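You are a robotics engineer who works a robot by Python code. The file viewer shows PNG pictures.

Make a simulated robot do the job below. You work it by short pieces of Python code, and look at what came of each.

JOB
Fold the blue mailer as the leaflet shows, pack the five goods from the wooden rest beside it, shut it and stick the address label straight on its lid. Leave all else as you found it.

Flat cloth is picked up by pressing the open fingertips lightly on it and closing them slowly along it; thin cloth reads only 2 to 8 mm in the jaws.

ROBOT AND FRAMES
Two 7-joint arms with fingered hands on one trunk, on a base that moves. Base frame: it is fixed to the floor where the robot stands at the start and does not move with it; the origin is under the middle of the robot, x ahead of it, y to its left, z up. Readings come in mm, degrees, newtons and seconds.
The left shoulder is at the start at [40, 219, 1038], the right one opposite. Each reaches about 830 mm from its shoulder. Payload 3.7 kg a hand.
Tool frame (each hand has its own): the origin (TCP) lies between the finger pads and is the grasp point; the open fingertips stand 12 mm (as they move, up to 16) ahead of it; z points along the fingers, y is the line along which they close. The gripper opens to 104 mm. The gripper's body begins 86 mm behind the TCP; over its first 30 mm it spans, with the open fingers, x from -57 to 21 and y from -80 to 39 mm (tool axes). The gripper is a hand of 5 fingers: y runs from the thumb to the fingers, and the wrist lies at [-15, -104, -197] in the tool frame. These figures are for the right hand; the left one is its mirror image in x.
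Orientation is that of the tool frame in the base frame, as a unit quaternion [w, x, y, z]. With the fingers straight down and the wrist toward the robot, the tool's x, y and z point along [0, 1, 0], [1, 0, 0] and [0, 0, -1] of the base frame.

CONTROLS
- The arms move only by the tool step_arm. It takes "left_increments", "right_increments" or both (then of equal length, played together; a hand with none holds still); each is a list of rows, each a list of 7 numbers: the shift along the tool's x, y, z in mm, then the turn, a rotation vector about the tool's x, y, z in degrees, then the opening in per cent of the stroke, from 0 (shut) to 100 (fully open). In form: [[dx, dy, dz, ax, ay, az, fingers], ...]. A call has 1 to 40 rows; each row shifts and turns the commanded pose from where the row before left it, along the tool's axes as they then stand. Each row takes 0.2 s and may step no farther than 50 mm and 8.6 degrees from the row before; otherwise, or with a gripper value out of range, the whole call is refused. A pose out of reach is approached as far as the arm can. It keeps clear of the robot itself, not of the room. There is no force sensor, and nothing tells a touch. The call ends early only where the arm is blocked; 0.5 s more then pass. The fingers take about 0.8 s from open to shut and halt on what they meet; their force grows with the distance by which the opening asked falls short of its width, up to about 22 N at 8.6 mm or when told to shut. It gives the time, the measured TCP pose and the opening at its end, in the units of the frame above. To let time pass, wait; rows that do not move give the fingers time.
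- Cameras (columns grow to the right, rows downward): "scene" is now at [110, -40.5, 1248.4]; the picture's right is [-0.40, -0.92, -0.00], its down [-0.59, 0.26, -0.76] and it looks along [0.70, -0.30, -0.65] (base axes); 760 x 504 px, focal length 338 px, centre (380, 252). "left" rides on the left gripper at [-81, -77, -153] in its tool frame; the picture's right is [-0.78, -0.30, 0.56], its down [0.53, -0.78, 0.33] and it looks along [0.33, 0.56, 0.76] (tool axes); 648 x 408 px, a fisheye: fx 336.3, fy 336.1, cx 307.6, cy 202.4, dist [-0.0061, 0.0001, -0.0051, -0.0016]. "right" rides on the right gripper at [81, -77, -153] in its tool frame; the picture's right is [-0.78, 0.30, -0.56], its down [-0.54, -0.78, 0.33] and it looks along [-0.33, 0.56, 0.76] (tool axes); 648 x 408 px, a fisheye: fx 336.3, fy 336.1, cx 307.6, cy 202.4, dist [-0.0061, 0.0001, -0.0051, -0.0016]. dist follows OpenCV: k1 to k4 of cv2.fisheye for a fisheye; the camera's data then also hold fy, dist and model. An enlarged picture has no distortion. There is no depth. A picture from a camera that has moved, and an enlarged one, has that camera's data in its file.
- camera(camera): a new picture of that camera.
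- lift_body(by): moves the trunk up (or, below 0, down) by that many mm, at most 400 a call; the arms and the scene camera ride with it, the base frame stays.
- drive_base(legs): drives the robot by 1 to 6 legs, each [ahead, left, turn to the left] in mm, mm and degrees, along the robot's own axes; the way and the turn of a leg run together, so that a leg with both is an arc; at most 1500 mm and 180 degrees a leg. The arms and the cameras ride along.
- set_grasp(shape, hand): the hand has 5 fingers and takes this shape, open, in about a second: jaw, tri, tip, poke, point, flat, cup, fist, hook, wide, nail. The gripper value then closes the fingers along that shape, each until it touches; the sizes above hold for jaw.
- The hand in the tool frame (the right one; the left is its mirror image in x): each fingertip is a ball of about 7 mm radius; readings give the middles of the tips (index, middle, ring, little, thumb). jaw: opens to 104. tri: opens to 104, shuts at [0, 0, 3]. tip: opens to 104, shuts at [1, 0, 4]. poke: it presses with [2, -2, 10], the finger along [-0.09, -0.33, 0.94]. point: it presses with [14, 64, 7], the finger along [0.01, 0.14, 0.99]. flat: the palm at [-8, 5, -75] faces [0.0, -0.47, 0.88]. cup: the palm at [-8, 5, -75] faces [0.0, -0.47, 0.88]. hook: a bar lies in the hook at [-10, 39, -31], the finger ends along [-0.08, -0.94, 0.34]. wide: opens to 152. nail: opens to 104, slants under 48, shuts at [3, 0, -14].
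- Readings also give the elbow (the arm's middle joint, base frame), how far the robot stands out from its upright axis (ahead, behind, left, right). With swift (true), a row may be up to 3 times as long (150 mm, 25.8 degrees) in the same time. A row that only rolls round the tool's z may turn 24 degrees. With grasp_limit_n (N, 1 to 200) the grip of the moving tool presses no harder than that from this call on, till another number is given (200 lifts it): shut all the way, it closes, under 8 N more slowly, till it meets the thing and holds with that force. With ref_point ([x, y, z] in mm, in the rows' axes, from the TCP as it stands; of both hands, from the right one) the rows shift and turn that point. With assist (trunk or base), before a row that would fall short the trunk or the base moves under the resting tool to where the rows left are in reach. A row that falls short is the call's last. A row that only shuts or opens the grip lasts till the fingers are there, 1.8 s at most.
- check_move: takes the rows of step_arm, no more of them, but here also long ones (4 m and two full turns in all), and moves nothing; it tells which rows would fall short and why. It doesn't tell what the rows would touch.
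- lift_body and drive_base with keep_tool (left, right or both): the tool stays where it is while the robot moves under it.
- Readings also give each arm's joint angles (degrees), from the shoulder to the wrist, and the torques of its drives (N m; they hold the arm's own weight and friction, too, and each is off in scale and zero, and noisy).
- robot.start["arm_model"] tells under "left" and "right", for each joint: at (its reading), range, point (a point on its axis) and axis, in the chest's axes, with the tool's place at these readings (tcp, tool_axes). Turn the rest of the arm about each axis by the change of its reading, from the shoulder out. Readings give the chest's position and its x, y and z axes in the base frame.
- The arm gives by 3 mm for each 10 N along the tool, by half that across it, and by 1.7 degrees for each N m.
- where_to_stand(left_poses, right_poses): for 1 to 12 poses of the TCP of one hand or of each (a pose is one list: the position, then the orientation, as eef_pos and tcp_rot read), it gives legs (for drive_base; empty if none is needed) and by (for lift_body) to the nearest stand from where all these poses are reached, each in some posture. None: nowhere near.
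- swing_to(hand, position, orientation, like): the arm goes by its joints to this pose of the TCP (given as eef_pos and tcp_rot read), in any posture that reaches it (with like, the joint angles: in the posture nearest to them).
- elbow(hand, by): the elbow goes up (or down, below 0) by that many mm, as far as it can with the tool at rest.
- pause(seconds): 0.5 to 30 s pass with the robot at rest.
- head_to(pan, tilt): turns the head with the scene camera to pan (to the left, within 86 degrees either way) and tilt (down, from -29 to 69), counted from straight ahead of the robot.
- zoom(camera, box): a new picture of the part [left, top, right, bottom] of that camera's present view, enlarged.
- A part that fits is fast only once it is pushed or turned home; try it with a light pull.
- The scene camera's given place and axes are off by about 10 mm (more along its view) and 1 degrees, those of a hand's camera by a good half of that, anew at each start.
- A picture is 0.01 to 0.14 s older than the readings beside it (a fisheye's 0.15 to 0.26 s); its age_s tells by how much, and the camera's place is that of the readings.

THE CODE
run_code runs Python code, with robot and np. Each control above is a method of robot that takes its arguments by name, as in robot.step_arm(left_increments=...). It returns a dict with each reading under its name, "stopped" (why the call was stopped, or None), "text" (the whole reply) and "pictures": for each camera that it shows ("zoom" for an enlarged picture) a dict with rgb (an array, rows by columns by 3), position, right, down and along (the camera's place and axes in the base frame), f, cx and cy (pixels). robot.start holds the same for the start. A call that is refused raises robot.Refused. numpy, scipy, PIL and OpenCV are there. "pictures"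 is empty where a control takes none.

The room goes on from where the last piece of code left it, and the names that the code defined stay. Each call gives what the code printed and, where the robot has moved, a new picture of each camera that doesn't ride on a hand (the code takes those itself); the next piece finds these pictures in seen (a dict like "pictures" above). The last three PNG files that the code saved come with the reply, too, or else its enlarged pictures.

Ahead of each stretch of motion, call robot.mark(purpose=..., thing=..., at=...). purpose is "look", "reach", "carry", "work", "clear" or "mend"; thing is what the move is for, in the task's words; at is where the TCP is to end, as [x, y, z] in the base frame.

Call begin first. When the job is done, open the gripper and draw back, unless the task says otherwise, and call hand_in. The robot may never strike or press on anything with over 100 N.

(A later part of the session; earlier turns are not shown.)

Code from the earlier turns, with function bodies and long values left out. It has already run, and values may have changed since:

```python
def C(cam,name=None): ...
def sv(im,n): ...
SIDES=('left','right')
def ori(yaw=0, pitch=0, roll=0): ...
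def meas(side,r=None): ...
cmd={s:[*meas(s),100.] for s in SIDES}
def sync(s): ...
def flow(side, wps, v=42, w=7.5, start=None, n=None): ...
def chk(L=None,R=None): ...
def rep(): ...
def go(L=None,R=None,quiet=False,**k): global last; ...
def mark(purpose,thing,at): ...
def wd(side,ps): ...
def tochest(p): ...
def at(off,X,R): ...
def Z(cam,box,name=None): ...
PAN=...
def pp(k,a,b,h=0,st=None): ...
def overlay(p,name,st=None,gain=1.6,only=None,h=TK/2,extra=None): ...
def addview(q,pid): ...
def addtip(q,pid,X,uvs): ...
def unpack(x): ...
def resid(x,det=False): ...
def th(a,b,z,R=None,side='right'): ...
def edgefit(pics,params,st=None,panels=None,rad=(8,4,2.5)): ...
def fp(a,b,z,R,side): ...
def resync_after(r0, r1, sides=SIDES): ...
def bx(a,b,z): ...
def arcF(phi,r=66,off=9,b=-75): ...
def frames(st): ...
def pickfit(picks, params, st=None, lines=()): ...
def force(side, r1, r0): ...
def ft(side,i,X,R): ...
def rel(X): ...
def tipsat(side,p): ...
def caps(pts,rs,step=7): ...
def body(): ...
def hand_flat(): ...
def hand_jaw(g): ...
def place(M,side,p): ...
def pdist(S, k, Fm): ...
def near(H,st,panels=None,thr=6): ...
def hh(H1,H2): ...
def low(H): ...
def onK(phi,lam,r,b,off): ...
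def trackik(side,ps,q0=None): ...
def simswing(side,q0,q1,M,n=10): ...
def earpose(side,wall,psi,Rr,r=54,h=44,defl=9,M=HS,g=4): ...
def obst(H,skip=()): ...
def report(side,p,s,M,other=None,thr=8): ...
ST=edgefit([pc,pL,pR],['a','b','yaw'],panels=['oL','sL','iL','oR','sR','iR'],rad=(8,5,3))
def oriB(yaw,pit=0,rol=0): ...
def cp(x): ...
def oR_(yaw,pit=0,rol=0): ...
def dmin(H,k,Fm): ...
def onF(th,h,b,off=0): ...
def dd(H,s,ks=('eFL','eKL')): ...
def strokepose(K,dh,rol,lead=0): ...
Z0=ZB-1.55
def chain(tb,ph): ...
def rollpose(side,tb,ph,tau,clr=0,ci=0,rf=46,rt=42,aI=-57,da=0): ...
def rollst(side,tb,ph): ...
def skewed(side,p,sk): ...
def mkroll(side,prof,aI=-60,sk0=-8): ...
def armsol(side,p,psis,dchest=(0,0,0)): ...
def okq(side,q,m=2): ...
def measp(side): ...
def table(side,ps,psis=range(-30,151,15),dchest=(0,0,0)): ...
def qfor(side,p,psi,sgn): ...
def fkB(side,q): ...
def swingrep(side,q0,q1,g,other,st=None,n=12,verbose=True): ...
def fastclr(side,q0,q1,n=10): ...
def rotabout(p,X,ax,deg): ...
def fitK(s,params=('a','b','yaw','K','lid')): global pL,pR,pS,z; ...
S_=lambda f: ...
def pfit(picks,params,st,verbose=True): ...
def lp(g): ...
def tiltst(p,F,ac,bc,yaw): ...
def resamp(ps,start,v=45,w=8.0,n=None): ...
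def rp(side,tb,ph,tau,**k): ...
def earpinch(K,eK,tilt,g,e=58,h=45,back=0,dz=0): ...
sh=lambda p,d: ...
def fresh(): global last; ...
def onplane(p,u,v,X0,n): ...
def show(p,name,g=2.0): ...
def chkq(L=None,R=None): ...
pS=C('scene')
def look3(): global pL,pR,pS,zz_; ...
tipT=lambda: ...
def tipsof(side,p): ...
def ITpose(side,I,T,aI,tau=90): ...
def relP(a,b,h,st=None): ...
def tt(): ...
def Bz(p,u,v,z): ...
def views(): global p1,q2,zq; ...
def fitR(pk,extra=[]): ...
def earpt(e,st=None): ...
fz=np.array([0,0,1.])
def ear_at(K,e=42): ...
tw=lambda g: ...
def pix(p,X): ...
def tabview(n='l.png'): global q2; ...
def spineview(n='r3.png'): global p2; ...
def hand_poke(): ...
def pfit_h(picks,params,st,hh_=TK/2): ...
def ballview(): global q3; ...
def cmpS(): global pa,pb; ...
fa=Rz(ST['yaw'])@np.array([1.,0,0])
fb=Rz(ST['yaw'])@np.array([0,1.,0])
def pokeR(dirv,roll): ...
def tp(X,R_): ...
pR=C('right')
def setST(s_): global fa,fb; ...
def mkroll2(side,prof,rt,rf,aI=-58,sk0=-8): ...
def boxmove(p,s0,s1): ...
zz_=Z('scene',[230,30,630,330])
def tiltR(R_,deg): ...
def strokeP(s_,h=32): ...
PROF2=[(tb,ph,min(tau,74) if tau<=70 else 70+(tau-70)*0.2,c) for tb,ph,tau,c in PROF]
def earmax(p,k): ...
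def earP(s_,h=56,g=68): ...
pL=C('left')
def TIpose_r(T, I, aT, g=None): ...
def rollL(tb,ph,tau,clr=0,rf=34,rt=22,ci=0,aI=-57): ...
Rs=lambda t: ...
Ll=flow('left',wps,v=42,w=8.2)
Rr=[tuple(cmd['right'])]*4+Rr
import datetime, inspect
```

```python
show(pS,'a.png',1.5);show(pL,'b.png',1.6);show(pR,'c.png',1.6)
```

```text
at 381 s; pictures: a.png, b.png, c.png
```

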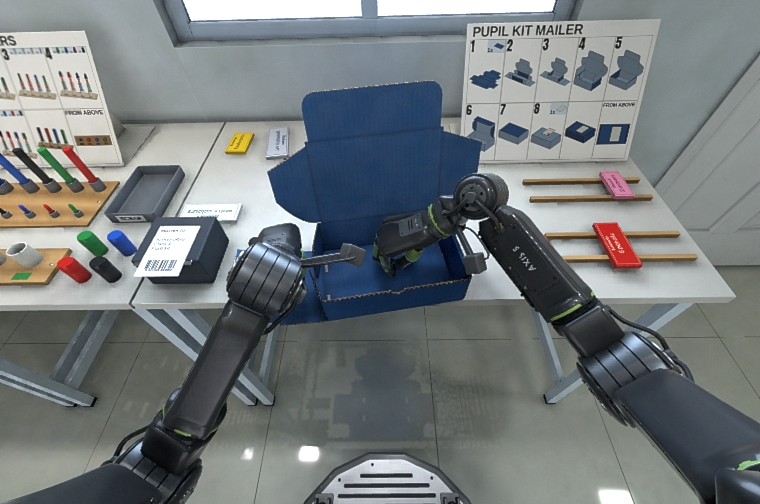

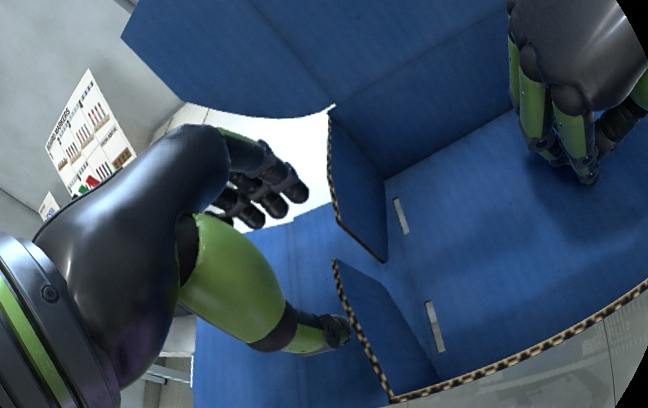

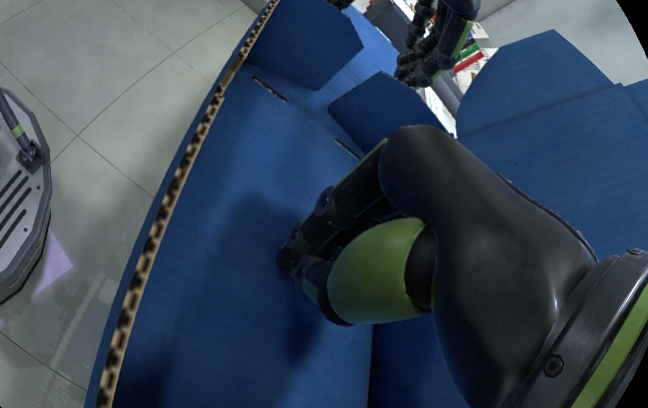

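```python
def relp(p): return (rel(p[0])-[0,0,Z0]).round(0).tolist(),round(p[2])
print([relp(p) for p in Ll]); print([relp(p) for p in Rr])
for T,I,aT in [((49,8.5),(154,63),-50),((49,8.5),(154,60),-54),((46,8.5),(150,64),-56),((50,8.5),(152,66),-56)]:
    q=TIpose_r(T,I,aT); H=place(hand_jaw(q[2]),'right',q)
    print(T,I,aT,round(q[2]),near(H,ST,thr=5),wd('right',[q]))
    for Ic in [(137,I[1]),(131,I[1])]:
        q=TIpose_r(T,Ic,aT); H=place(hand_jaw(q[2]),'right',q); s=dict(ST,eFL=90,oL=65,sL=10,iL=10,eKL=86)
        print('   closed',Ic,round(q[2]),near(H,s,thr=5))
```

```text
[([-4.0, 177.0, 67.0], 67), ([-13.0, 187.0, 73.0], 65), ([-25.0, 191.0, 77.0], 64), ([-37.0, 195.0, 79.0], 62), ([-50.0, 198.0, 80.0], 60), ([-64.0, 200.0, 78.0], 58), ([-81.0, 202.0, 74.0], 56), ([-96.0, 204.0, 68.0], 54), ([-105.0, 205.0, 62.0], 52), ([-112.0, 206.0, 53.0], 51), ([-117.0, 207.0, 42.0], 50), ([-120.0, 208.0, 29.0], 48), ([-116.0, 210.0, 12.0], 48), ([-103.0, 215.0, -1.0], 48), ([-62.0, 215.0, -1.0], 48)]
[([5.0, -14.0, 3.0], 0), ([5.0, -14.0, 3.0], 0), ([5.0, -14.0, 3.0], 0), ([5.0, -14.0, 3.0], 0), ([5.0, -14.0, 25.0], 10), ([1.0, -8.0, 43.0], 24), ([-9.0, 5.0, 62.0], 38), ([-21.0, 23.0, 75.0], 52), ([-31.0, 40.0, 80.0], 66), ([-41.0, 62.0, 78.0], 80), ([-49.0, 83.0, 74.0], 94), ([-50.0, 93.0, 62.0], 100), ([-50.0, 94.0, 39.0], 100)]
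(49, 8.5) (154, 63) -50 99 [(-1.0, 'base', 'thumb', [-50, 50], 'in'), (-0.1, 'eFL', 'middle', [-152, 170], 'out'), (3.8, 'eFL', 'ring', [-146, 182], 'out'), (3.9, 'eFL', 'index', [-153, 153], 'out')] [466.]
   closed (137, 63) 85 [(-1.0, 'base', 'thumb', [-50, 49], 'in'), (-0.7, 'eFL', 'middle', [-152, 167], 'out'), (-0.0, 'eFL', 'index', [-153, 150], 'out'), (2.5, 'eFL', 'ring', [-146, 181], 'out'), (3.8, 'oL', 'middle', [-39, 185], 'in'), (4.0, 'oL', 'index', [-56, 185], 'in'), (4.4, 'eFL', 'little', [-140, 193], 'out')]
   closed (131, 63) 80 [(-5.1, 'eFL', 'middle', [-152, 167], 'out'), (-4.1, 'eFL', 'index', [-153, 150], 'out'), (-1.9, 'eFL', 'ring', [-146, 181], 'out'), (-1.0, 'base', 'thumb', [-50, 49], 'in'), (2.9, 'eFL', 'little', [-140, 194], 'in')]
(49, 8.5) (154, 60) -54 98 [(-1.0, 'base', 'thumb', [-54, 50], 'in'), (-0.2, 'eFL', 'middle', [-152, 166], 'out'), (2.2, 'eFL', 'ring', [-147, 180], 'out'), (3.4, 'eFL', 'little', [-140, 193], 'out'), (4.2, 'eFL', 'index', [-153, 149], 'out')] [461.]
   closed (137, 60) 84 [(-1.5, 'eFL', 'middle', [-152, 163], 'out'), (-1.0, 'base', 'thumb', [-54, 49], 'in'), (-0.5, 'eFL', 'index', [-153, 146], 'out'), (1.1, 'eFL', 'little', [-142, 191], 'out'), (1.6, 'eFL', 'ring', [-149, 177], 'out'), (2.5, 'oL', 'middle', [-43, 183], 'in'), (2.8, 'oL', 'index', [-60, 183], 'in')]
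   closed (131, 60) 79 [(-5.9, 'eFL', 'middle', [-152, 163], 'out'), (-5.2, 'eFL', 'index', [-153, 146], 'out'), (-3.8, 'eFL', 'ring', [-148, 179], 'out'), (-1.1, 'eFL', 'little', [-141, 191], 'in'), (-1.0, 'base', 'thumb', [-54, 49], 'in')]
(46, 8.5) (150, 64) -56 99 [(-1.0, 'base', 'thumb', [-56, 47], 'in'), (-0.5, 'eFL', 'middle', [-152, 163], 'out'), (1.2, 'eFL', 'ring', [-149, 176], 'out'), (2.8, 'eFL', 'index', [-153, 146], 'out'), (4.5, 'eFL', 'little', [-142, 189], 'out')] [460.]
   closed (137, 64) 88 [(-1.0, 'base', 'thumb', [-56, 46], 'in'), (-0.9, 'eFL', 'middle', [-152, 161], 'out'), (-0.1, 'eFL', 'index', [-154, 144], 'out'), (1.5, 'eFL', 'ring', [-149, 176], 'out'), (3.5, 'eFL', 'little', [-143, 188], 'out'), (4.2, 'oL', 'middle', [-45, 186], 'in'), (4.5, 'oL', 'index', [-62, 186], 'in')]
   closed (131, 64) 83 [(-4.6, 'eFL', 'middle', [-152, 161], 'out'), (-3.8, 'eFL', 'index', [-153, 144], 'out'), (-3.1, 'eFL', 'ring', [-149, 176], 'out'), (-1.0, 'base', 'thumb', [-56, 46], 'in'), (1.9, 'eFL', 'little', [-143, 188], 'in')]
(50, 8.5) (152, 66) -56 98 [(-1.0, 'base', 'thumb', [-56, 51], 'in'), (1.9, 'eFL', 'middle', [-152, 163], 'out'), (3.5, 'eFL', 'ring', [-147, 180], 'out')] [461.]
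   closed (137, 66) 86 [(-1.0, 'base', 'thumb', [-56, 50], 'in'), (0.1, 'eFL', 'middle', [-152, 161], 'out'), (1.0, 'eFL', 'index', [-154, 144], 'out'), (2.2, 'eFL', 'ring', [-149, 175], 'out'), (4.6, 'eFL', 'little', [-143, 187], 'out')]
   closed (131, 66) 81 [(-3.9, 'eFL', 'index', [-154, 144], 'out'), (-3.0, 'eFL', 'middle', [-152, 161], 'out'), (-1.9, 'eFL', 'ring', [-148, 177], 'out'), (-1.0, 'base', 'thumb', [-56, 50], 'in'), (3.3, 'eFL', 'little', [-143, 188], 'in')]
at 381 s; pictures: none, as the robot has not moved
```

```python
T0_=(51,8.5); aT0=-54
Lq=TIpose_r(T0_,(155,66),aT0); print(Lq[2])
print('Re',np.round(cmd['right'][1],2), np.round(Lq[1],2))
up=lambda p,h,db=0,g=None: (p[0]+fz*h+fb*db,p[1],p[2] if g is None else g)
c0=cmd['right']
w1=(c0[0]+fz*34,c0[1],12)
w2=up(Lq,42,-45,80); w3=up(Lq,30,-2,100); w4=up(Lq,3,0,100)
Rr=[tuple(c0)]*3+flow('right',[w1,w2,w3,w4],v=30,w=7)
S0=rollL(8.6,12,16,clr=6,ci=6)
print(len(Ll),len(Rr))
n=max(len(Ll),len(Rr))
LL=list(Ll)+[Ll[-1]]*(n-len(Ll)); RR=list(Rr)+[Rr[-1]]*(n-len(Rr))
for l,r in zip(LL,RR):
    Hl=place(hand_jaw(l[2]),'left',l);Hr=place(hand_jaw(r[2]),'right',r)
    print(relp(l),relp(r),near(Hl,ST,thr=4)[:2],near(Hr,ST,thr=4)[:2],hh(Hl,Hr),obst(Hl))
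print(chkq(LL,RR))
```

```text
99.84258293713084
Re [[-1.  -0.   0.1]
 [-0.   1.   0.1]
 [-0.1  0.1 -1. ]] [[-1.  -0.1 -0.1]
 [-0.2  0.9  0.5]
 [ 0.   0.5 -0.9]]
15 11
([-4.0, 177.0, 67.0], 67) ([5.0, -14.0, 3.0], 0) [] [(-9.1, 'base', 'thumb', [4, -21], 'out'), (-8.9, 'base', 'index', [0, -5], 'out')] (139, 'cam', 'cam') (48, 'table', 'thumb')
([-13.0, 187.0, 73.0], 65) ([5.0, -14.0, 3.0], 0) [] [(-9.1, 'base', 'thumb', [4, -21], 'out'), (-8.9, 'base', 'index', [0, -5], 'out')] (153, 'thumb', 'index') (54, 'table', 'thumb')
([-25.0, 191.0, 77.0], 64) ([5.0, -14.0, 3.0], 0) [] [(-9.1, 'base', 'thumb', [4, -21], 'out'), (-8.9, 'base', 'index', [0, -5], 'out')] (157, 'thumb', 'index') (59, 'table', 'thumb')
([-37.0, 195.0, 79.0], 62) ([5.0, -14.0, 31.0], 9) [] [] (158, 'thumb', 'index') (64, 'table', 'thumb')
([-50.0, 198.0, 80.0], 60) ([-0.0, -10.0, 49.0], 24) [] [] (157, 'thumb', 'index') (70, 'table', 'thumb')
([-64.0, 200.0, 78.0], 58) ([-17.0, 6.0, 64.0], 41) [] [] (140, 'thumb', 'index') (76, 'table', 'thumb')
([-81.0, 202.0, 74.0], 56) ([-38.0, 28.0, 75.0], 58) [] [] (116, 'thumb', 'index') (80, 'table', 'ring')
([-96.0, 204.0, 68.0], 54) ([-53.0, 51.0, 81.0], 75) [] [] (96, 'thumb', 'index') (83, 'table', 'ring')
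([-105.0, 205.0, 62.0], 52) ([-55.0, 78.0, 79.0], 89) [] [] (81, 'thumb', 'index') (85, 'table', 'ring')
([-112.0, 206.0, 53.0], 51) ([-54.0, 100.0, 69.0], 100) [] [] (72, 'index', 'index') (85, 'table', 'ring')
([-117.0, 207.0, 42.0], 50) ([-54.0, 102.0, 43.0], 100) [] [(2.0, 'base', 'thumb', [-54, 51], 'in')] (64, 'thumb', 'index') (85, 'table', 'ring')
([-120.0, 208.0, 29.0], 48) ([-54.0, 102.0, 43.0], 100) [] [(2.0, 'base', 'thumb', [-54, 51], 'in')] (69, 'thumb', 'index') (84, 'table', 'ring')
([-116.0, 210.0, 12.0], 48) ([-54.0, 102.0, 43.0], 100) [] [(2.0, 'base', 'thumb', [-54, 51], 'in')] (75, 'thumb', 'index') (79, 'table', 'middle')
([-103.0, 215.0, -1.0], 48) ([-54.0, 102.0, 43.0], 100) [] [(2.0, 'base', 'thumb', [-54, 51], 'in')] (75, 'thumb', 'index') (67, 'table', 'ring')
([-62.0, 215.0, -1.0], 48) ([-54.0, 102.0, 43.0], 100) [] [(2.0, 'base', 'thumb', [-54, 51], 'in')] (64, 'thumb', 'index') (26, 'table', 'ring')
check 15 : every row is in reach
at 381 s; pictures: scene
```

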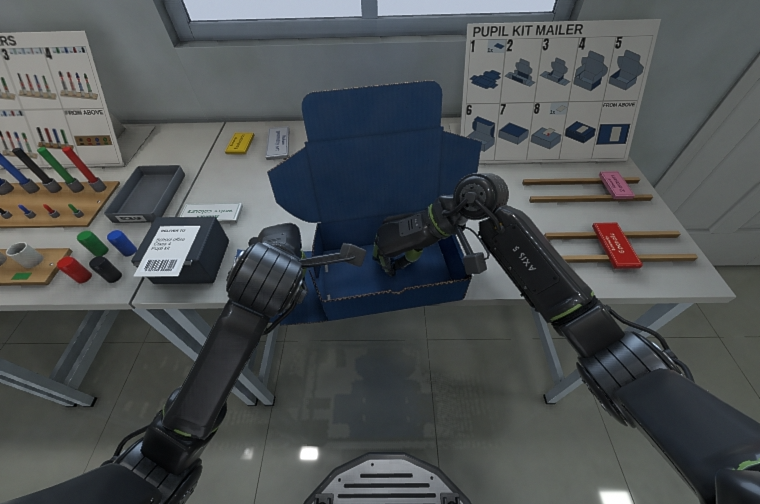

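```python
for T,I,aT in [((52,8.5),(156,62),-18),((52,8.5),(157,56),-18),((52,8.5),(157,56),-24),((50,8.5),(156,52),-14)]:
    q=TIpose_r(T,I,aT); H=place(hand_jaw(q[2]),'right',q)
    print(T,I,aT,round(q[2]),'thumb table a',bx(aT,T[0],0)[0].round(0),near(H,ST,thr=6),wd('right',[q]))
    for Ic in [(138,I[1]),(133,I[1])]:
        q=TIpose_r(T,Ic,aT); H=place(hand_jaw(q[2]),'right',q); s=dict(ST,eFL=90,oL=62,sL=10,iL=10,eKL=90)
        print('   closed',Ic,round(q[2]),near(H,s,thr=5))
print(PAN['eFL'][3])
```

```text
(52, 8.5) (156, 62) -18 98 thumb table a -171.0 [(-1.0, 'base', 'thumb', [-18, 53], 'in'), (3.6, 'eFL', 'index', [-146, 183], 'out'), (4.6, 'eFL', 'middle', [-140, 195], 'out')] [495.]
   closed (138, 62) 83 [(-1.0, 'base', 'thumb', [-18, 52], 'in'), (-0.0, 'eKL', 'little', [149, 175], 'out'), (2.6, 'eFL', 'index', [-148, 179], 'out')]
   closed (133, 62) 79 [(-2.9, 'eKL', 'little', [149, 175], 'out'), (-1.2, 'eFL', 'index', [-146, 181], 'out'), (-1.0, 'base', 'thumb', [-18, 52], 'in'), (1.1, 'eFL', 'middle', [-140, 195], 'out'), (2.0, 'eKL', 'ring', [142, 190], 'out')]
(52, 8.5) (157, 56) -18 96 thumb table a -171.0 [(-1.0, 'base', 'thumb', [-18, 53], 'in'), (1.9, 'eFL', 'index', [-146, 181], 'out'), (3.1, 'eFL', 'middle', [-140, 195], 'out')] [494.]
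   closed (138, 56) 80 [(-1.5, 'eKL', 'little', [148, 177], 'out'), (-1.0, 'base', 'thumb', [-18, 52], 'in'), (0.9, 'eFL', 'index', [-148, 178], 'out'), (2.9, 'oL', 'middle', [-7, 179], 'in'), (3.1, 'oL', 'index', [-24, 179], 'in'), (3.9, 'eFL', 'middle', [-140, 195], 'out'), (5.0, 'eKL', 'ring', [142, 190], 'out')]
   closed (133, 56) 76 [(-6.6, 'eKL', 'little', [148, 177], 'out'), (-2.3, 'eFL', 'index', [-147, 180], 'out'), (-1.0, 'base', 'thumb', [-18, 52], 'in'), (0.1, 'eFL', 'middle', [-140, 195], 'out'), (1.0, 'eKL', 'ring', [142, 190], 'out')]
(52, 8.5) (157, 56) -24 96 thumb table a -177.0 [(-1.0, 'base', 'thumb', [-24, 53], 'in'), (1.6, 'eFL', 'index', [-149, 177], 'out'), (2.2, 'eFL', 'middle', [-140, 194], 'out')] [488.]
   closed (138, 56) 80 [(-1.0, 'base', 'thumb', [-24, 52], 'in'), (-0.7, 'eKL', 'little', [146, 182], 'out'), (-0.6, 'eFL', 'index', [-150, 173], 'out'), (2.9, 'eFL', 'middle', [-142, 190], 'out'), (2.9, 'oL', 'middle', [-13, 179], 'in'), (3.1, 'oL', 'index', [-30, 179], 'in')]
   closed (133, 56) 76 [(-5.0, 'eKL', 'little', [146, 182], 'out'), (-3.2, 'eFL', 'index', [-150, 173], 'out'), (-1.0, 'base', 'thumb', [-24, 52], 'in'), (-0.9, 'eFL', 'middle', [-142, 190], 'out'), (1.9, 'eKL', 'ring', [140, 195], 'out')]
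(50, 8.5) (156, 52) -14 96 thumb table a -167.0 [(-1.1, 'base', 'thumb', [-14, 51], 'in'), (0.1, 'eFL', 'index', [-144, 186], 'out'), (3.4, 'eFL', 'middle', [-140, 195], 'out'), (4.3, 'eKL', 'little', [150, 174], 'out')] [497.]
   closed (138, 52) 80 [(-2.6, 'eKL', 'little', [151, 172], 'out'), (-1.1, 'base', 'thumb', [-14, 50], 'in'), (0.5, 'eFL', 'index', [-146, 182], 'out'), (1.0, 'oL', 'middle', [-3, 175], 'in'), (1.3, 'oL', 'index', [-20, 175], 'in'), (3.5, 'oL', 'ring', [13, 178], 'in'), (4.1, 'eKL', 'ring', [144, 186], 'out'), (4.6, 'eFL', 'middle', [-140, 195], 'out')]
   closed (133, 52) 76 [(-6.0, 'eKL', 'little', [146, 174], 'out'), (-2.4, 'eFL', 'index', [-146, 182], 'out'), (-1.1, 'base', 'thumb', [-14, 50], 'in'), (-0.4, 'eKL', 'ring', [143, 188], 'out'), (1.1, 'eFL', 'middle', [-140, 195], 'out'), (4.6, 'eKL', 'middle', [139, 195], 'out')]
[(-82.21499999999999, 119.922), (-82.21499999999999, 191.268), (-85.25999999999999, 194.9112), (-139.5625, 194.9112), (-151.74249999999998, 170.016), (-155.295, 119.922)]
at 381 s; pictures: none, as the robot has not moved
```

```python
T0_=(52,8.5); aT0=-20; hI0=58
Lq=TIpose_r(T0_,(158,hI0),aT0); print(Lq[2])
c0=cmd['right']
w1=(c0[0]+fz*30,c0[1],12)
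w2=up(Lq,44,-42,78); w3=up(Lq,34,-1,98); w4=up(Lq,4,0,98)
Rr=[tuple(c0)]*3+flow('right',[w1,w2,w3,w4],v=24,w=7)
n=max(len(Ll),len(Rr))
LL=list(Ll)+[Ll[-1]]*(n-len(Ll)); RR=list(Rr)+[Rr[-1]]*(n-len(Rr))
ok=True
for l,r in zip(LL,RR):
    Hl=place(hand_jaw(l[2]),'left',l);Hr=place(hand_jaw(r[2]),'right',r)
    print(relp(r),near(Hr,ST,thr=5)[:2],hh(Hl,Hr))
print(chkq(LL,RR))
```

```text
98.05627755841863
([5.0, -14.0, 3.0], 0) [(-9.1, 'base', 'thumb', [4, -21], 'out'), (-8.9, 'base', 'index', [0, -5], 'out')] (139, 'cam', 'cam')
([5.0, -14.0, 3.0], 0) [(-9.1, 'base', 'thumb', [4, -21], 'out'), (-8.9, 'base', 'index', [0, -5], 'out')] (153, 'thumb', 'index')
([5.0, -14.0, 3.0], 0) [(-9.1, 'base', 'thumb', [4, -21], 'out'), (-8.9, 'base', 'index', [0, -5], 'out')] (157, 'thumb', 'index')
([5.0, -14.0, 26.0], 9) [] (158, 'thumb', 'index')
([3.0, -11.0, 42.0], 21) [] (158, 'thumb', 'index')
([-3.0, 4.0, 57.0], 37) [] (148, 'thumb', 'index')
([-11.0, 25.0, 70.0], 52) [] (133, 'thumb', 'index')
([-18.0, 49.0, 78.0], 68) [] (117, 'thumb', 'index')
([-20.0, 70.0, 79.0], 81) [] (108, 'thumb', 'index')
([-20.0, 96.0, 74.0], 92) [] (95, 'index', 'index')
([-20.0, 104.0, 64.0], 98) [] (96, 'index', 'index')
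([-20.0, 104.0, 40.0], 98) [(3.0, 'base', 'thumb', [-20, 53], 'in')] (94, 'thumb', 'index')
([-20.0, 104.0, 40.0], 98) [(3.0, 'base', 'thumb', [-20, 53], 'in')] (96, 'thumb', 'index')
([-20.0, 104.0, 40.0], 98) [(3.0, 'base', 'thumb', [-20, 53], 'in')] (90, 'thumb', 'index')
([-20.0, 104.0, 40.0], 98) [(3.0, 'base', 'thumb', [-20, 53], 'in')] (65, 'thumb', 'index')
check 15 : every row is in reach
at 381 s; pictures: scene
```

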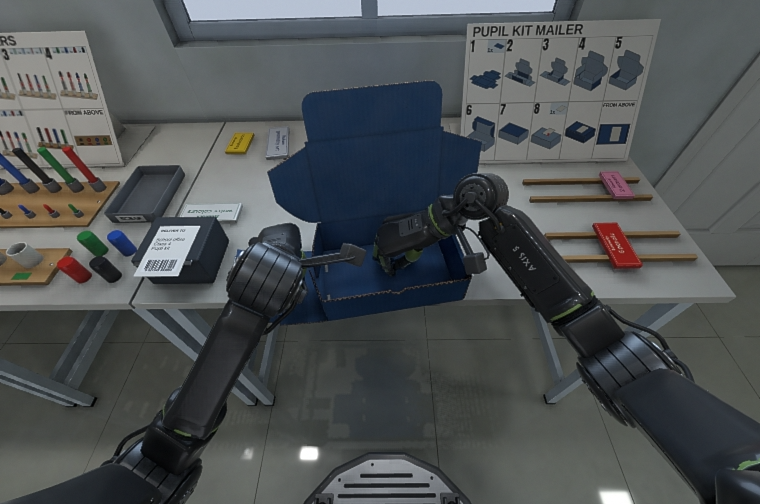

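```python
mark('reach','blue mailer: left ears and left side wall',Lq[0])
go(LL,RR,grasp_limit_n=200); tt()
look3(); show(zz_,'a.png',1.5);show(pL,'b.png',1.6);show(pR,'c.png',1.6)
```

```text
t 385.3 | ["left joints allow a turn about the tool's z of: [360.0, -260.0]", "right joints allow a turn about the tool's z of: [50.0, -360.0]"]
left P [-239.6  174.8  803.9] err [ 0.9 -2.1  2.9] rot [-0.2 -0.  -0.3] gap 50.8 q [-16.   6. -32.  87.  63.  80.  25.]
right P [-182.    77.1  845.7] err [-0.2  2.2  3.9] rot [-0.1 -0.1  0.1] gap 102.2 q [ 40.  10. -43.  82. -94.  71. 121.]
left [[-54.8, 242.4, 13.9], [-50.3, 244.6, -1.6], [-49.9, 248.4, -18.2], [-57.1, 254.4, -35.5], [-62.2, 180.0, -3.5]]
right [[-26.5, 159.9, 63.4], [-9.0, 161.5, 64.2], [8.0, 160.7, 67.5], [22.0, 149.1, 82.7], [-19.6, 54.3, 16.3]]
at 385 s; pictures: scene, a.png, b.png, c.png
```

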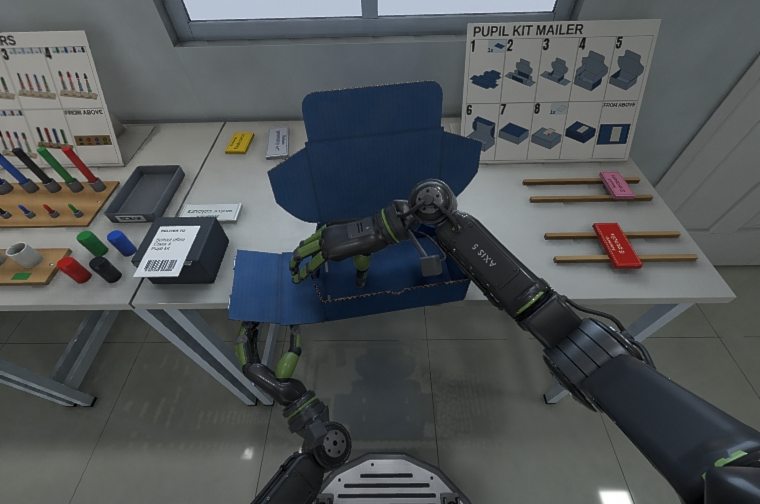

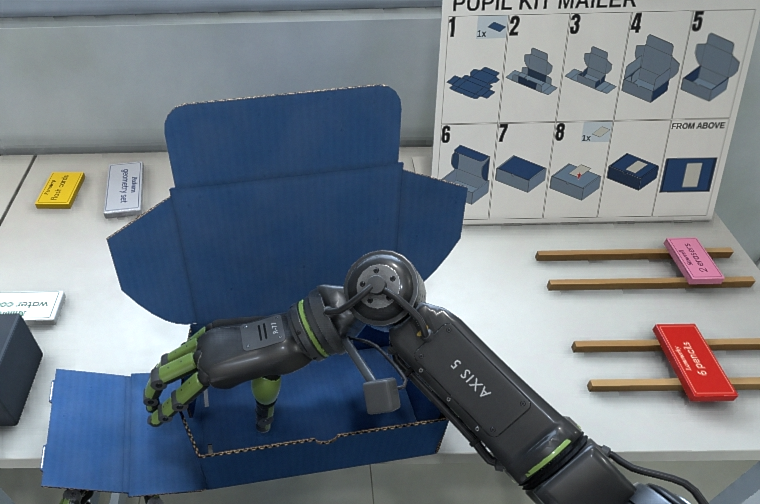

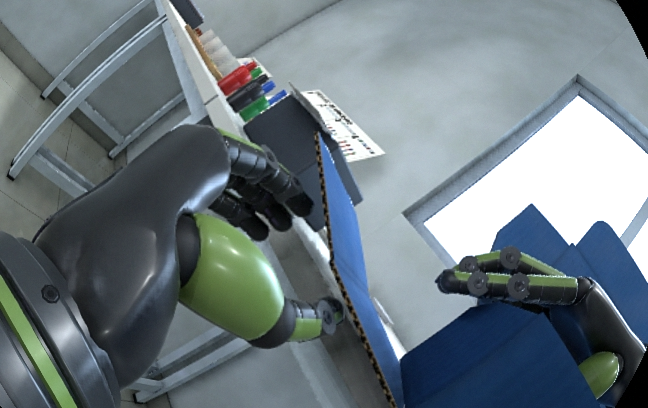

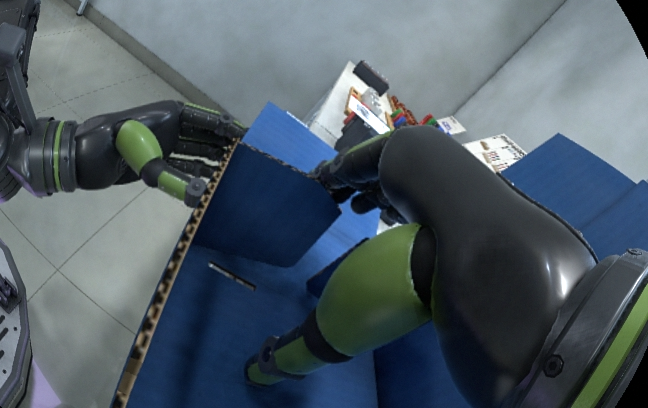

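```python
dz_=-11.5
Rs=[up(Lq,-4),up(Lq,dz_)]+[up(TIpose_r(T0_,(I_,hI0+2),aT0),dz_) for I_ in (153,148,143,138,134)]
print([round(p[2]) for p in Rs])
mark('work','blue mailer: left ears',Rs[-1][0])
go(None,Rs); tt()
look3(); show(zz_,'a.png',1.5);show(pL,'b.png',1.6);show(pR,'c.png',1.6)
```

```text
[98, 98, 95, 90, 86, 82, 79]
t 387.2 | ["right joints allow a turn about the tool's z of: [60.0, -360.0]"]
left P [-240.6  176.2  803.9] err [-0.1 -0.6  2.9] rot [-0.2 -0.  -0.3] gap 50.8 q [-15.   6. -32.  86.  63.  80.  25.]
right P [-181.7   65.3  834.5] err [-1.9  2.6  7.3] rot [ 0.3 -0.3  0.3] gap 74.6 q [ 36.  11. -39.  79. -87.  70. 111.]
left [[-55.5, 244.0, 13.9], [-51.1, 246.2, -1.6], [-50.7, 250.0, -18.2], [-57.9, 256.0, -35.5], [-63.0, 181.6, -3.5]]
right [[-27.7, 138.7, 56.1], [-10.5, 137.7, 53.7], [6.4, 135.6, 57.1], [20.4, 126.3, 68.6], [-20.6, 68.0, 10.4]]
at 387 s; pictures: scene, a.png, b.png, c.png
```

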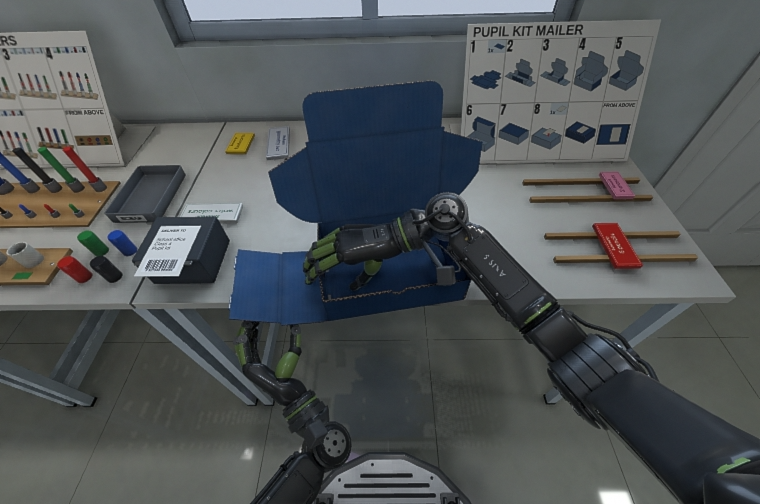

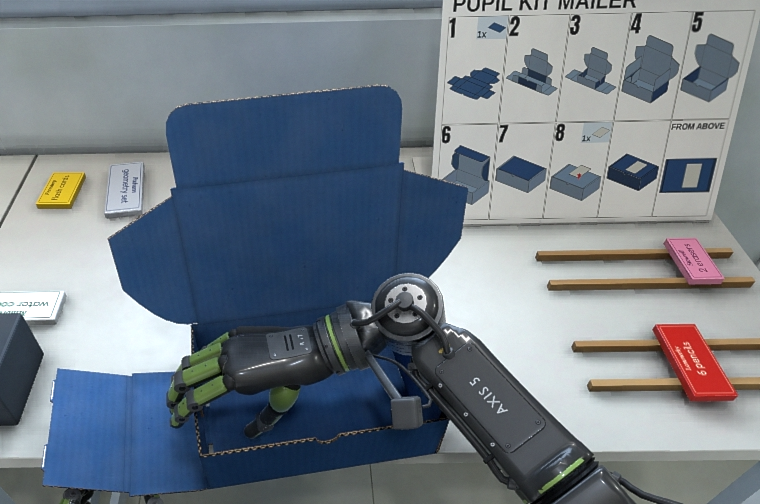

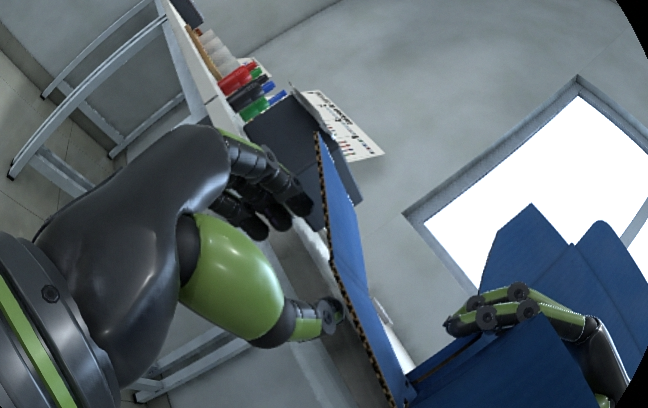

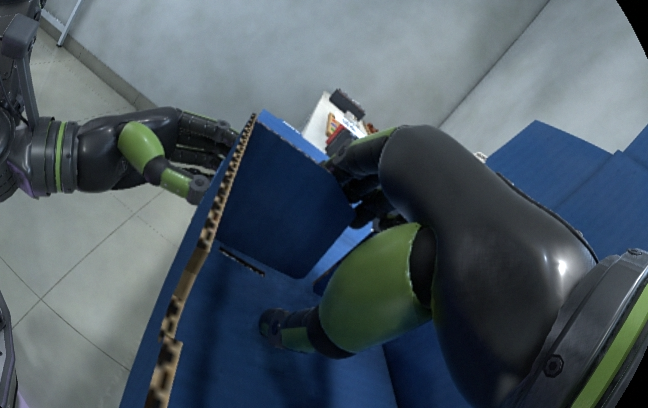

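```python
s1=edgefit([zz_,pS],['a','b','yaw','oL','lid','K'],dict(ST,eFL=90,eKL=90),panels=['oL','iL','lid','tuck','dL','dR'])
overlay(zz_,'a.png',s1); overlay(pR,'c.png',s1,only=['eFL','eKL','F','oL']); overlay(pL,'b.png',s1,only=['eFL','eKL','F','oL','iL'])
```

```text
{'a': -143.2, 'b': -28.9, 'yaw': 9.5, 'oL': 11.0, 'lid': -9.8, 'K': 86.8} [166, 151] res 0.58
at 387 s; pictures: a.png, c.png, b.png
```

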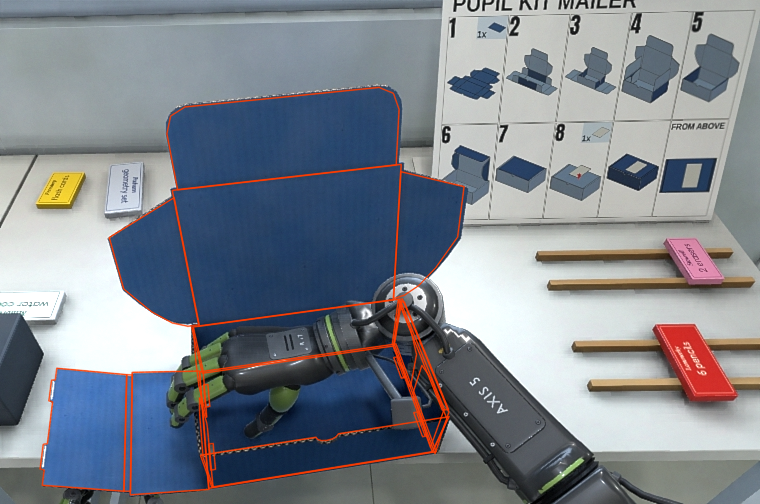

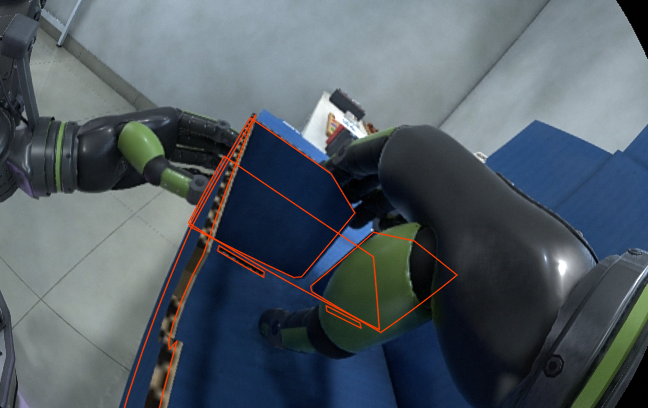

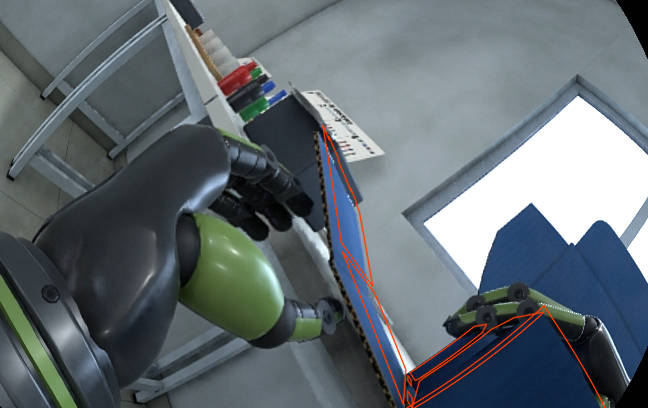

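```python
Rc_old=cmd['right']
Rs2=[up(TIpose_r(T0_,(I_,hI0+2),aT0),dz_-d_) for I_,d_ in ((131,1),(128,2),(125,2.5))]
setST(dict(a=-144.3,b=-27.5,yaw=9.4,eFL=91,eKL=91))
prof=[(10,12,16,2),(16,12,18,2),(24,13,21,2),(32,14,24,2),(40,15,27,2),(48,16,30,1.5),(56,17,33,1),(63,18,36,0.5),(69,18,38,0)]
Lr=[rollL(tb,ph,tau,clr=c,rf=34,rt=20,ci=1) for tb,ph,tau,c in prof]
Lr=resamp(Lr,cmd['left'],v=14,w=7.5)
print(len(Lr),[round(p[2]) for p in Lr],wd('left',Lr))
for (tb,ph,tau,c) in prof[::2]:
    p=rollL(tb,ph,tau,clr=c,rf=34,rt=20,ci=1);Hl=place(hand_jaw(p[2]),'left',p); s=dict(ST,oL=tb,sL=ph/2,iL=ph/2)
    Hr=place(hand_jaw(Rs2[-1][2]),'right',sh(Rs2[-1],fz*7+fb*2.6))
    print(tb,near(Hl,s,thr=4),near(Hr,s,panels=['oL','iL','sL','F','oR','iR','sR','K','lid'],thr=8),hh(Hl,Hr),obst(Hl))
print(chkq(Lr,Rs2))
```

```text
10 [45, 45, 45, 45, 46, 46, 46, 46, 46, 46] [473. 475. 477. 477. 475. 472. 468. 462. 455. 445.]
10 [(1.0, 'iL', 'index', [-56, 242], 'out'), (2.0, 'oL', 'thumb', [-62, 183], 'out')] [(0.6, 'iR', 'wrist', [-6, -208], 'out'), (0.6, 'sR', 'wrist', [-6, -208], 'out'), (2.9, 'oR', 'wrist', [-6, -202], 'in')] (68, 'thumb', 'index') (25, 'table', 'ring')
24 [(1.0, 'iL', 'index', [-56, 242], 'out'), (2.0, 'oL', 'thumb', [-60, 182], 'out')] [(0.6, 'iR', 'wrist', [-6, -208], 'out'), (0.6, 'sR', 'wrist', [-6, -208], 'out'), (2.9, 'oR', 'wrist', [-6, -202], 'in')] (57, 'thumb', 'index') (26, 'table', 'thumb')
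40 [(1.0, 'iL', 'index', [-55, 242], 'out'), (2.0, 'oL', 'thumb', [-56, 182], 'out')] [(0.6, 'iR', 'wrist', [-6, -208], 'out'), (0.6, 'sR', 'wrist', [-6, -208], 'out'), (2.9, 'oR', 'wrist', [-6, -202], 'in')] (43, 'thumb', 'index') (32, 'table', 'thumb')
56 [(1.0, 'iL', 'index', [-54, 242], 'out'), (1.0, 'oL', 'thumb', [-53, 182], 'out')] [(0.6, 'iR', 'wrist', [-6, -208], 'out'), (0.6, 'sR', 'wrist', [-6, -208], 'out'), (2.9, 'oR', 'wrist', [-6, -202], 'in')] (29, 'thumb', 'index') (41, 'table', 'thumb')
69 [(0.0, 'oL', 'thumb', [-51, 182], 'out'), (1.0, 'iL', 'index', [-54, 242], 'out')] [(0.6, 'iR', 'wrist', [-6, -208], 'out'), (0.6, 'sR', 'wrist', [-6, -208], 'out'), (2.1, 'oL', 'middle', [-9, 174], 'in'), (2.3, 'oL', 'index', [-26, 175], 'in'), (2.9, 'oR', 'wrist', [-6, -202], 'in'), (4.7, 'oL', 'ring', [7, 177], 'in')] (18, 'thumb', 'index') (47, 'table', 'thumb')
check 10 : every row is in reach
at 388 s; pictures: scene
```

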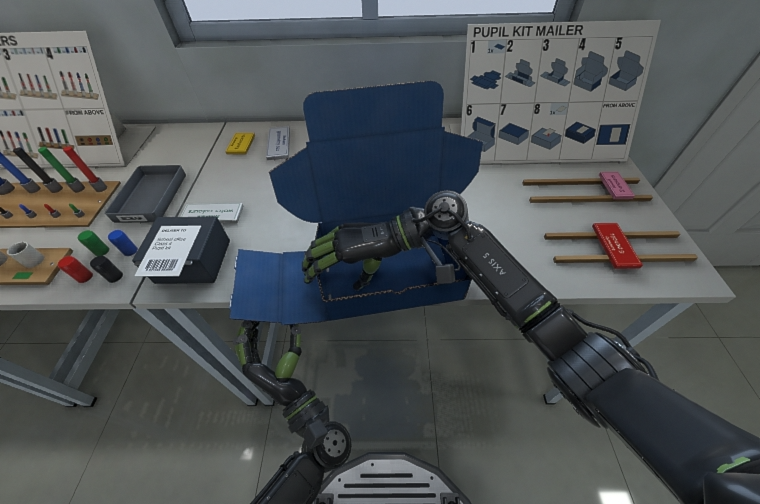

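```python
P_,R_=meas('right');print(near(place(hand_jaw(79),'right',(P_,R_,79)),ST,panels=['oR','iR','sR','F','K','lid'],thr=25))
c0=cmd['right']
def rs_(dg,dp,dz):
    g=c0[2]-dg; p=(c0[0]-c0[1][:,1]*0.52*dg-fz*dz,c0[1],g)
    Xt=c0[0]+c0[1]@np.array([0,-8-0.52*c0[2],2.3])
    return rotabout(p,Xt,fa,-dp)
Rs2=[rs_(3.5,0.5,0.5),rs_(7,1,1),rs_(10.5,1.5,1.5)]
e_=P_-c0[0]
for p in Rs2:
    q=sh(p,e_);H=place(hand_jaw(p[2]),'right',q)
    print((rel(H['index'][0,:3])-[0,0,Z0]).round(1),near(H,dict(ST,oL=69,sL=9,iL=9),panels=['oR','iR','sR','oL'],thr=15))
H=place(hand_jaw(79),'right',(P_,R_,79));print((rel(H['index'][0,:3])-[0,0,Z0]).round(1)); tt()
```

```text
[(15.4, 'iR', 'wrist', [-7, -208], 'out'), (15.4, 'sR', 'wrist', [-7, -208], 'out'), (18.2, 'oR', 'wrist', [-7, -202], 'in'), (21.8, 'F', 'cam', [-157, -64], 'out')]
[-27.6 137.5  51.7] [(-4.1, 'oL', 'middle', [-11, 176], 'in'), (-3.9, 'oL', 'index', [-28, 177], 'in'), (-1.7, 'oL', 'ring', [6, 179], 'in'), (13.3, 'oL', 'little', [21, 188], 'in')]
[-27.6 134.8  48.6] [(-2.7, 'oL', 'middle', [-11, 173], 'in'), (-2.5, 'oL', 'index', [-28, 173], 'in'), (-0.3, 'oL', 'ring', [6, 176], 'in'), (14.3, 'oL', 'little', [21, 185], 'in')]
[-27.6 132.1  45.6] [(-1.2, 'oL', 'middle', [-11, 169], 'in'), (-1.0, 'oL', 'index', [-28, 169], 'in'), (1.2, 'oL', 'ring', [6, 172], 'in')]
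[-28.  140.2  55.1]
left [[-55.4, 246.8, 13.9], [-51.0, 248.9, -1.6], [-50.6, 252.7, -18.2], [-57.7, 258.8, -35.5], [-63.1, 184.4, -3.5]]
right [[-27.9, 141.4, 56.1], [-10.8, 140.3, 53.7], [6.2, 138.2, 57.1], [20.2, 128.9, 68.6], [-20.9, 70.7, 10.4]]
at 388 s; pictures: none, as the robot has not moved
```

```python
Rs2=[rs_(4,-0.3,0.4),rs_(8,-0.6,0.8),rs_(12,-0.8,1.2)]
q=sh(Rs2[-1],e_);H=place(hand_jaw(q[2]),'right',q);print((rel(H['index'][0,:3])-[0,0,Z0]).round(1),near(H,dict(ST,oL=68,sL=9,iL=9),panels=['oR','iR','sR','oL'],thr=15))
prof=[(10,12,16,2),(16,12,18,2),(24,13,21,2),(32,14,24,2),(40,15,27,2),(48,16,30,1.5),(56,17,33,1),(63,18,36,0.5),(68,18,38,0)]
Lr=resamp([sh(rollL(tb,ph,tau,clr=c,rf=34,rt=20,ci=1),-fz*2.5) for tb,ph,tau,c in prof],cmd['left'],v=14,w=7.5)
mark('work','blue mailer: left side wall',Lr[-1][0])
go(Lr,Rs2); tt()
look3(); show(zz_,'a.png',1.5);show(pL,'b.png',1.6);show(pR,'c.png',1.6)
```

```text
[-27.6 129.   48. ] [(3.3, 'oL', 'middle', [-11, 170], 'in'), (3.5, 'oL', 'index', [-28, 170], 'in'), (5.8, 'oL', 'ring', [6, 173], 'in'), (7.8, 'iR', 'wrist', [-7, -208], 'out'), (7.8, 'sR', 'wrist', [-7, -208], 'out'), (10.2, 'oR', 'wrist', [-7, -202], 'in')]
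t 390.4 | ["left joints allow a turn about the tool's z of: [310.0, -150.0]", "right joints allow a turn about the tool's z of: [60.0, -360.0]"]
left P [-223.   128.6  883.5] err [0.  2.4 2.8] rot [-0.1  0.  -0.1] gap 47.5 q [ -9.  29. -35.  94.  32.  68.   0.]
right P [-180.8   61.4  835.8] err [-1.9  4.2 12.6] rot [ 0.  -0.4  0.1] gap 72.2 q [ 36.  11. -38.  79. -86.  71. 110.]
left [[-52.3, 169.0, 112.5], [-41.8, 181.9, 109.1], [-35.0, 195.0, 105.1], [-34.7, 216.4, 101.4], [-51.0, 156.5, 51.7]]
right [[-27.5, 130.8, 52.7], [-10.8, 131.2, 52.7], [5.1, 128.4, 56.2], [21.5, 122.2, 67.0], [-21.3, 61.1, 8.6]]
at 390 s; pictures: scene, a.png, b.png, c.png
```

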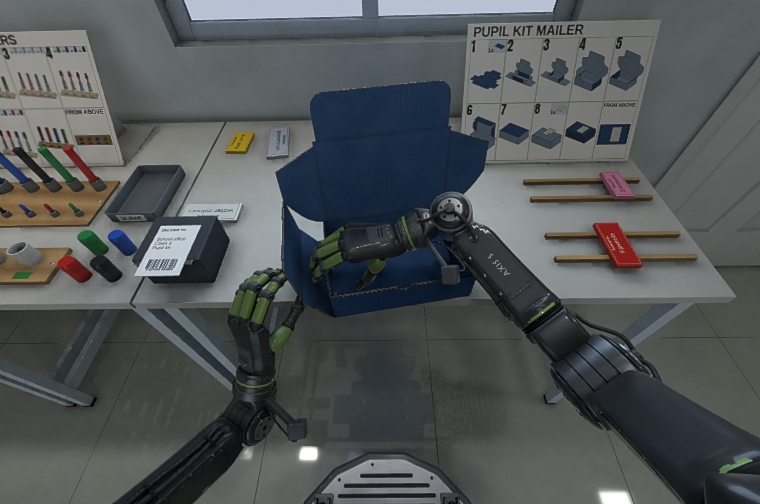

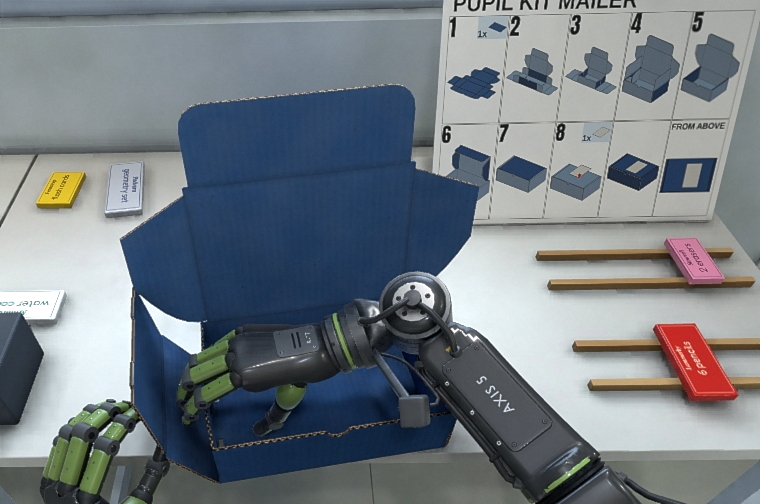

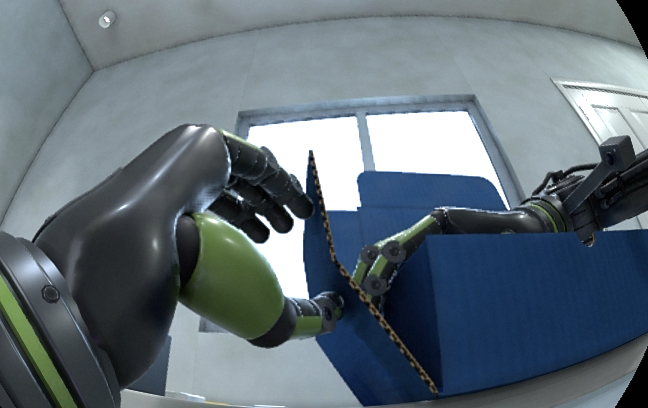

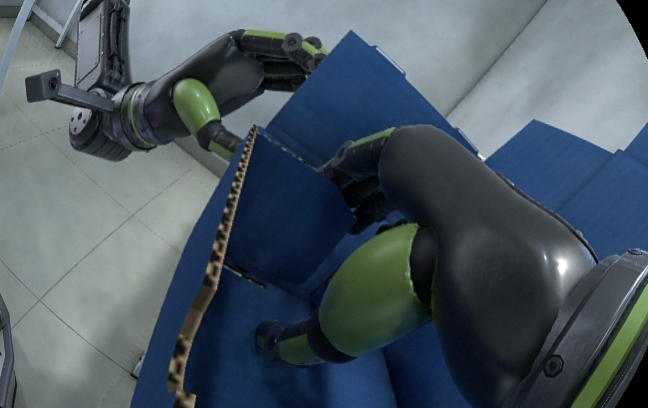

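```python
s0=dict(ST,oL=58,sL=14,iL=14,b=-37,a=-146,eFL=93,eKL=93)
s1=edgefit([zz_,pS,pL,pR],['a','b','yaw','oL','sL','lid','K'],s0,panels=['oL','iL','lid','tuck','dL','dR'],rad=(12,8,4,2.5))
overlay(zz_,'a.png',s1); overlay(pR,'c.png',s1,only=['eFL','eKL','F','oL','iL']); overlay(pL,'b.png',s1,only=['eFL','eKL','F','oL','iL'])
```

```text
{'a': -134.0, 'b': -39.1, 'yaw': 10.0, 'oL': 55.8, 'sL': 14.1, 'lid': -10.4, 'K': 90.1} [116, 88, 2, 38] res 0.61
at 390 s; pictures: a.png, c.png, b.png
```

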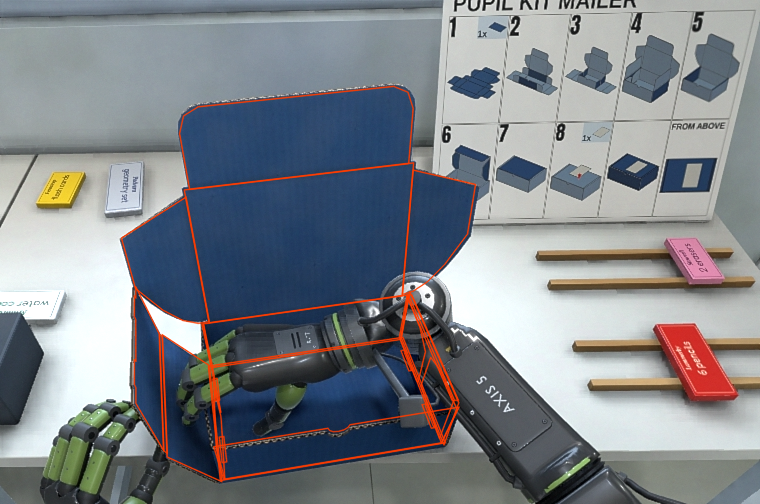

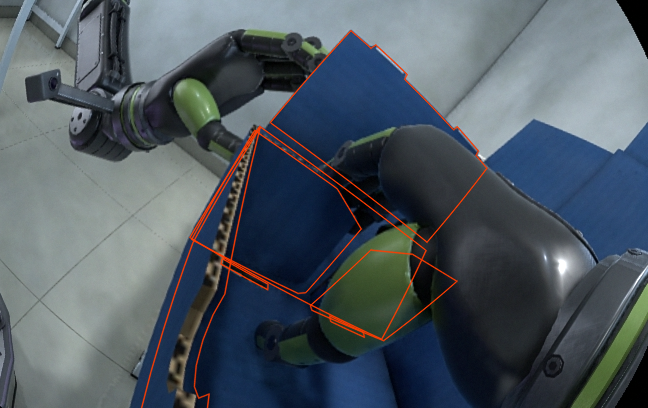

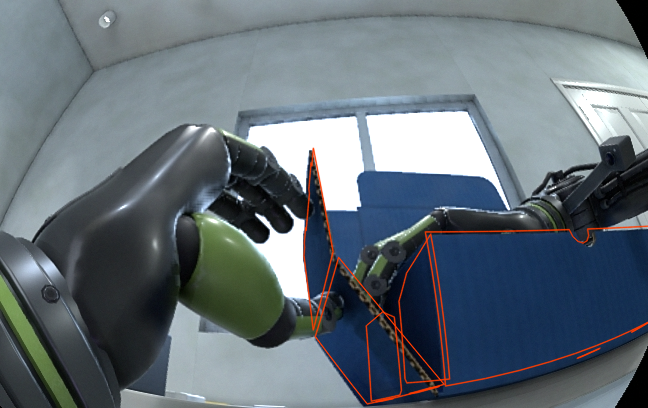

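```python
s0=dict(s1,a=-143,K=87,b=-37.5,F=84.5)
s2=edgefit([zz_,pS,pL,pR],['a','b','yaw','oL','sL','lid','K','F'],s0,panels=['oL','iL','lid','tuck','dL','dR','F','oR'],rad=(4,3,2.5))
overlay(zz_,'a.png',s2); overlay(pR,'c.png',s2,only=['eFL','eKL','F','oL','iL']); overlay(pL,'b.png',s2,only=['eFL','eKL','F','oL','iL'])
```

```text
{'a': -135.6, 'b': -39.6, 'yaw': 10.2, 'oL': 84.1, 'sL': -41.1, 'lid': -11.4, 'K': 90.3, 'F': 88.8} [98, 86, 21, 42] res 0.6
at 390 s; pictures: a.png, c.png, b.png
```

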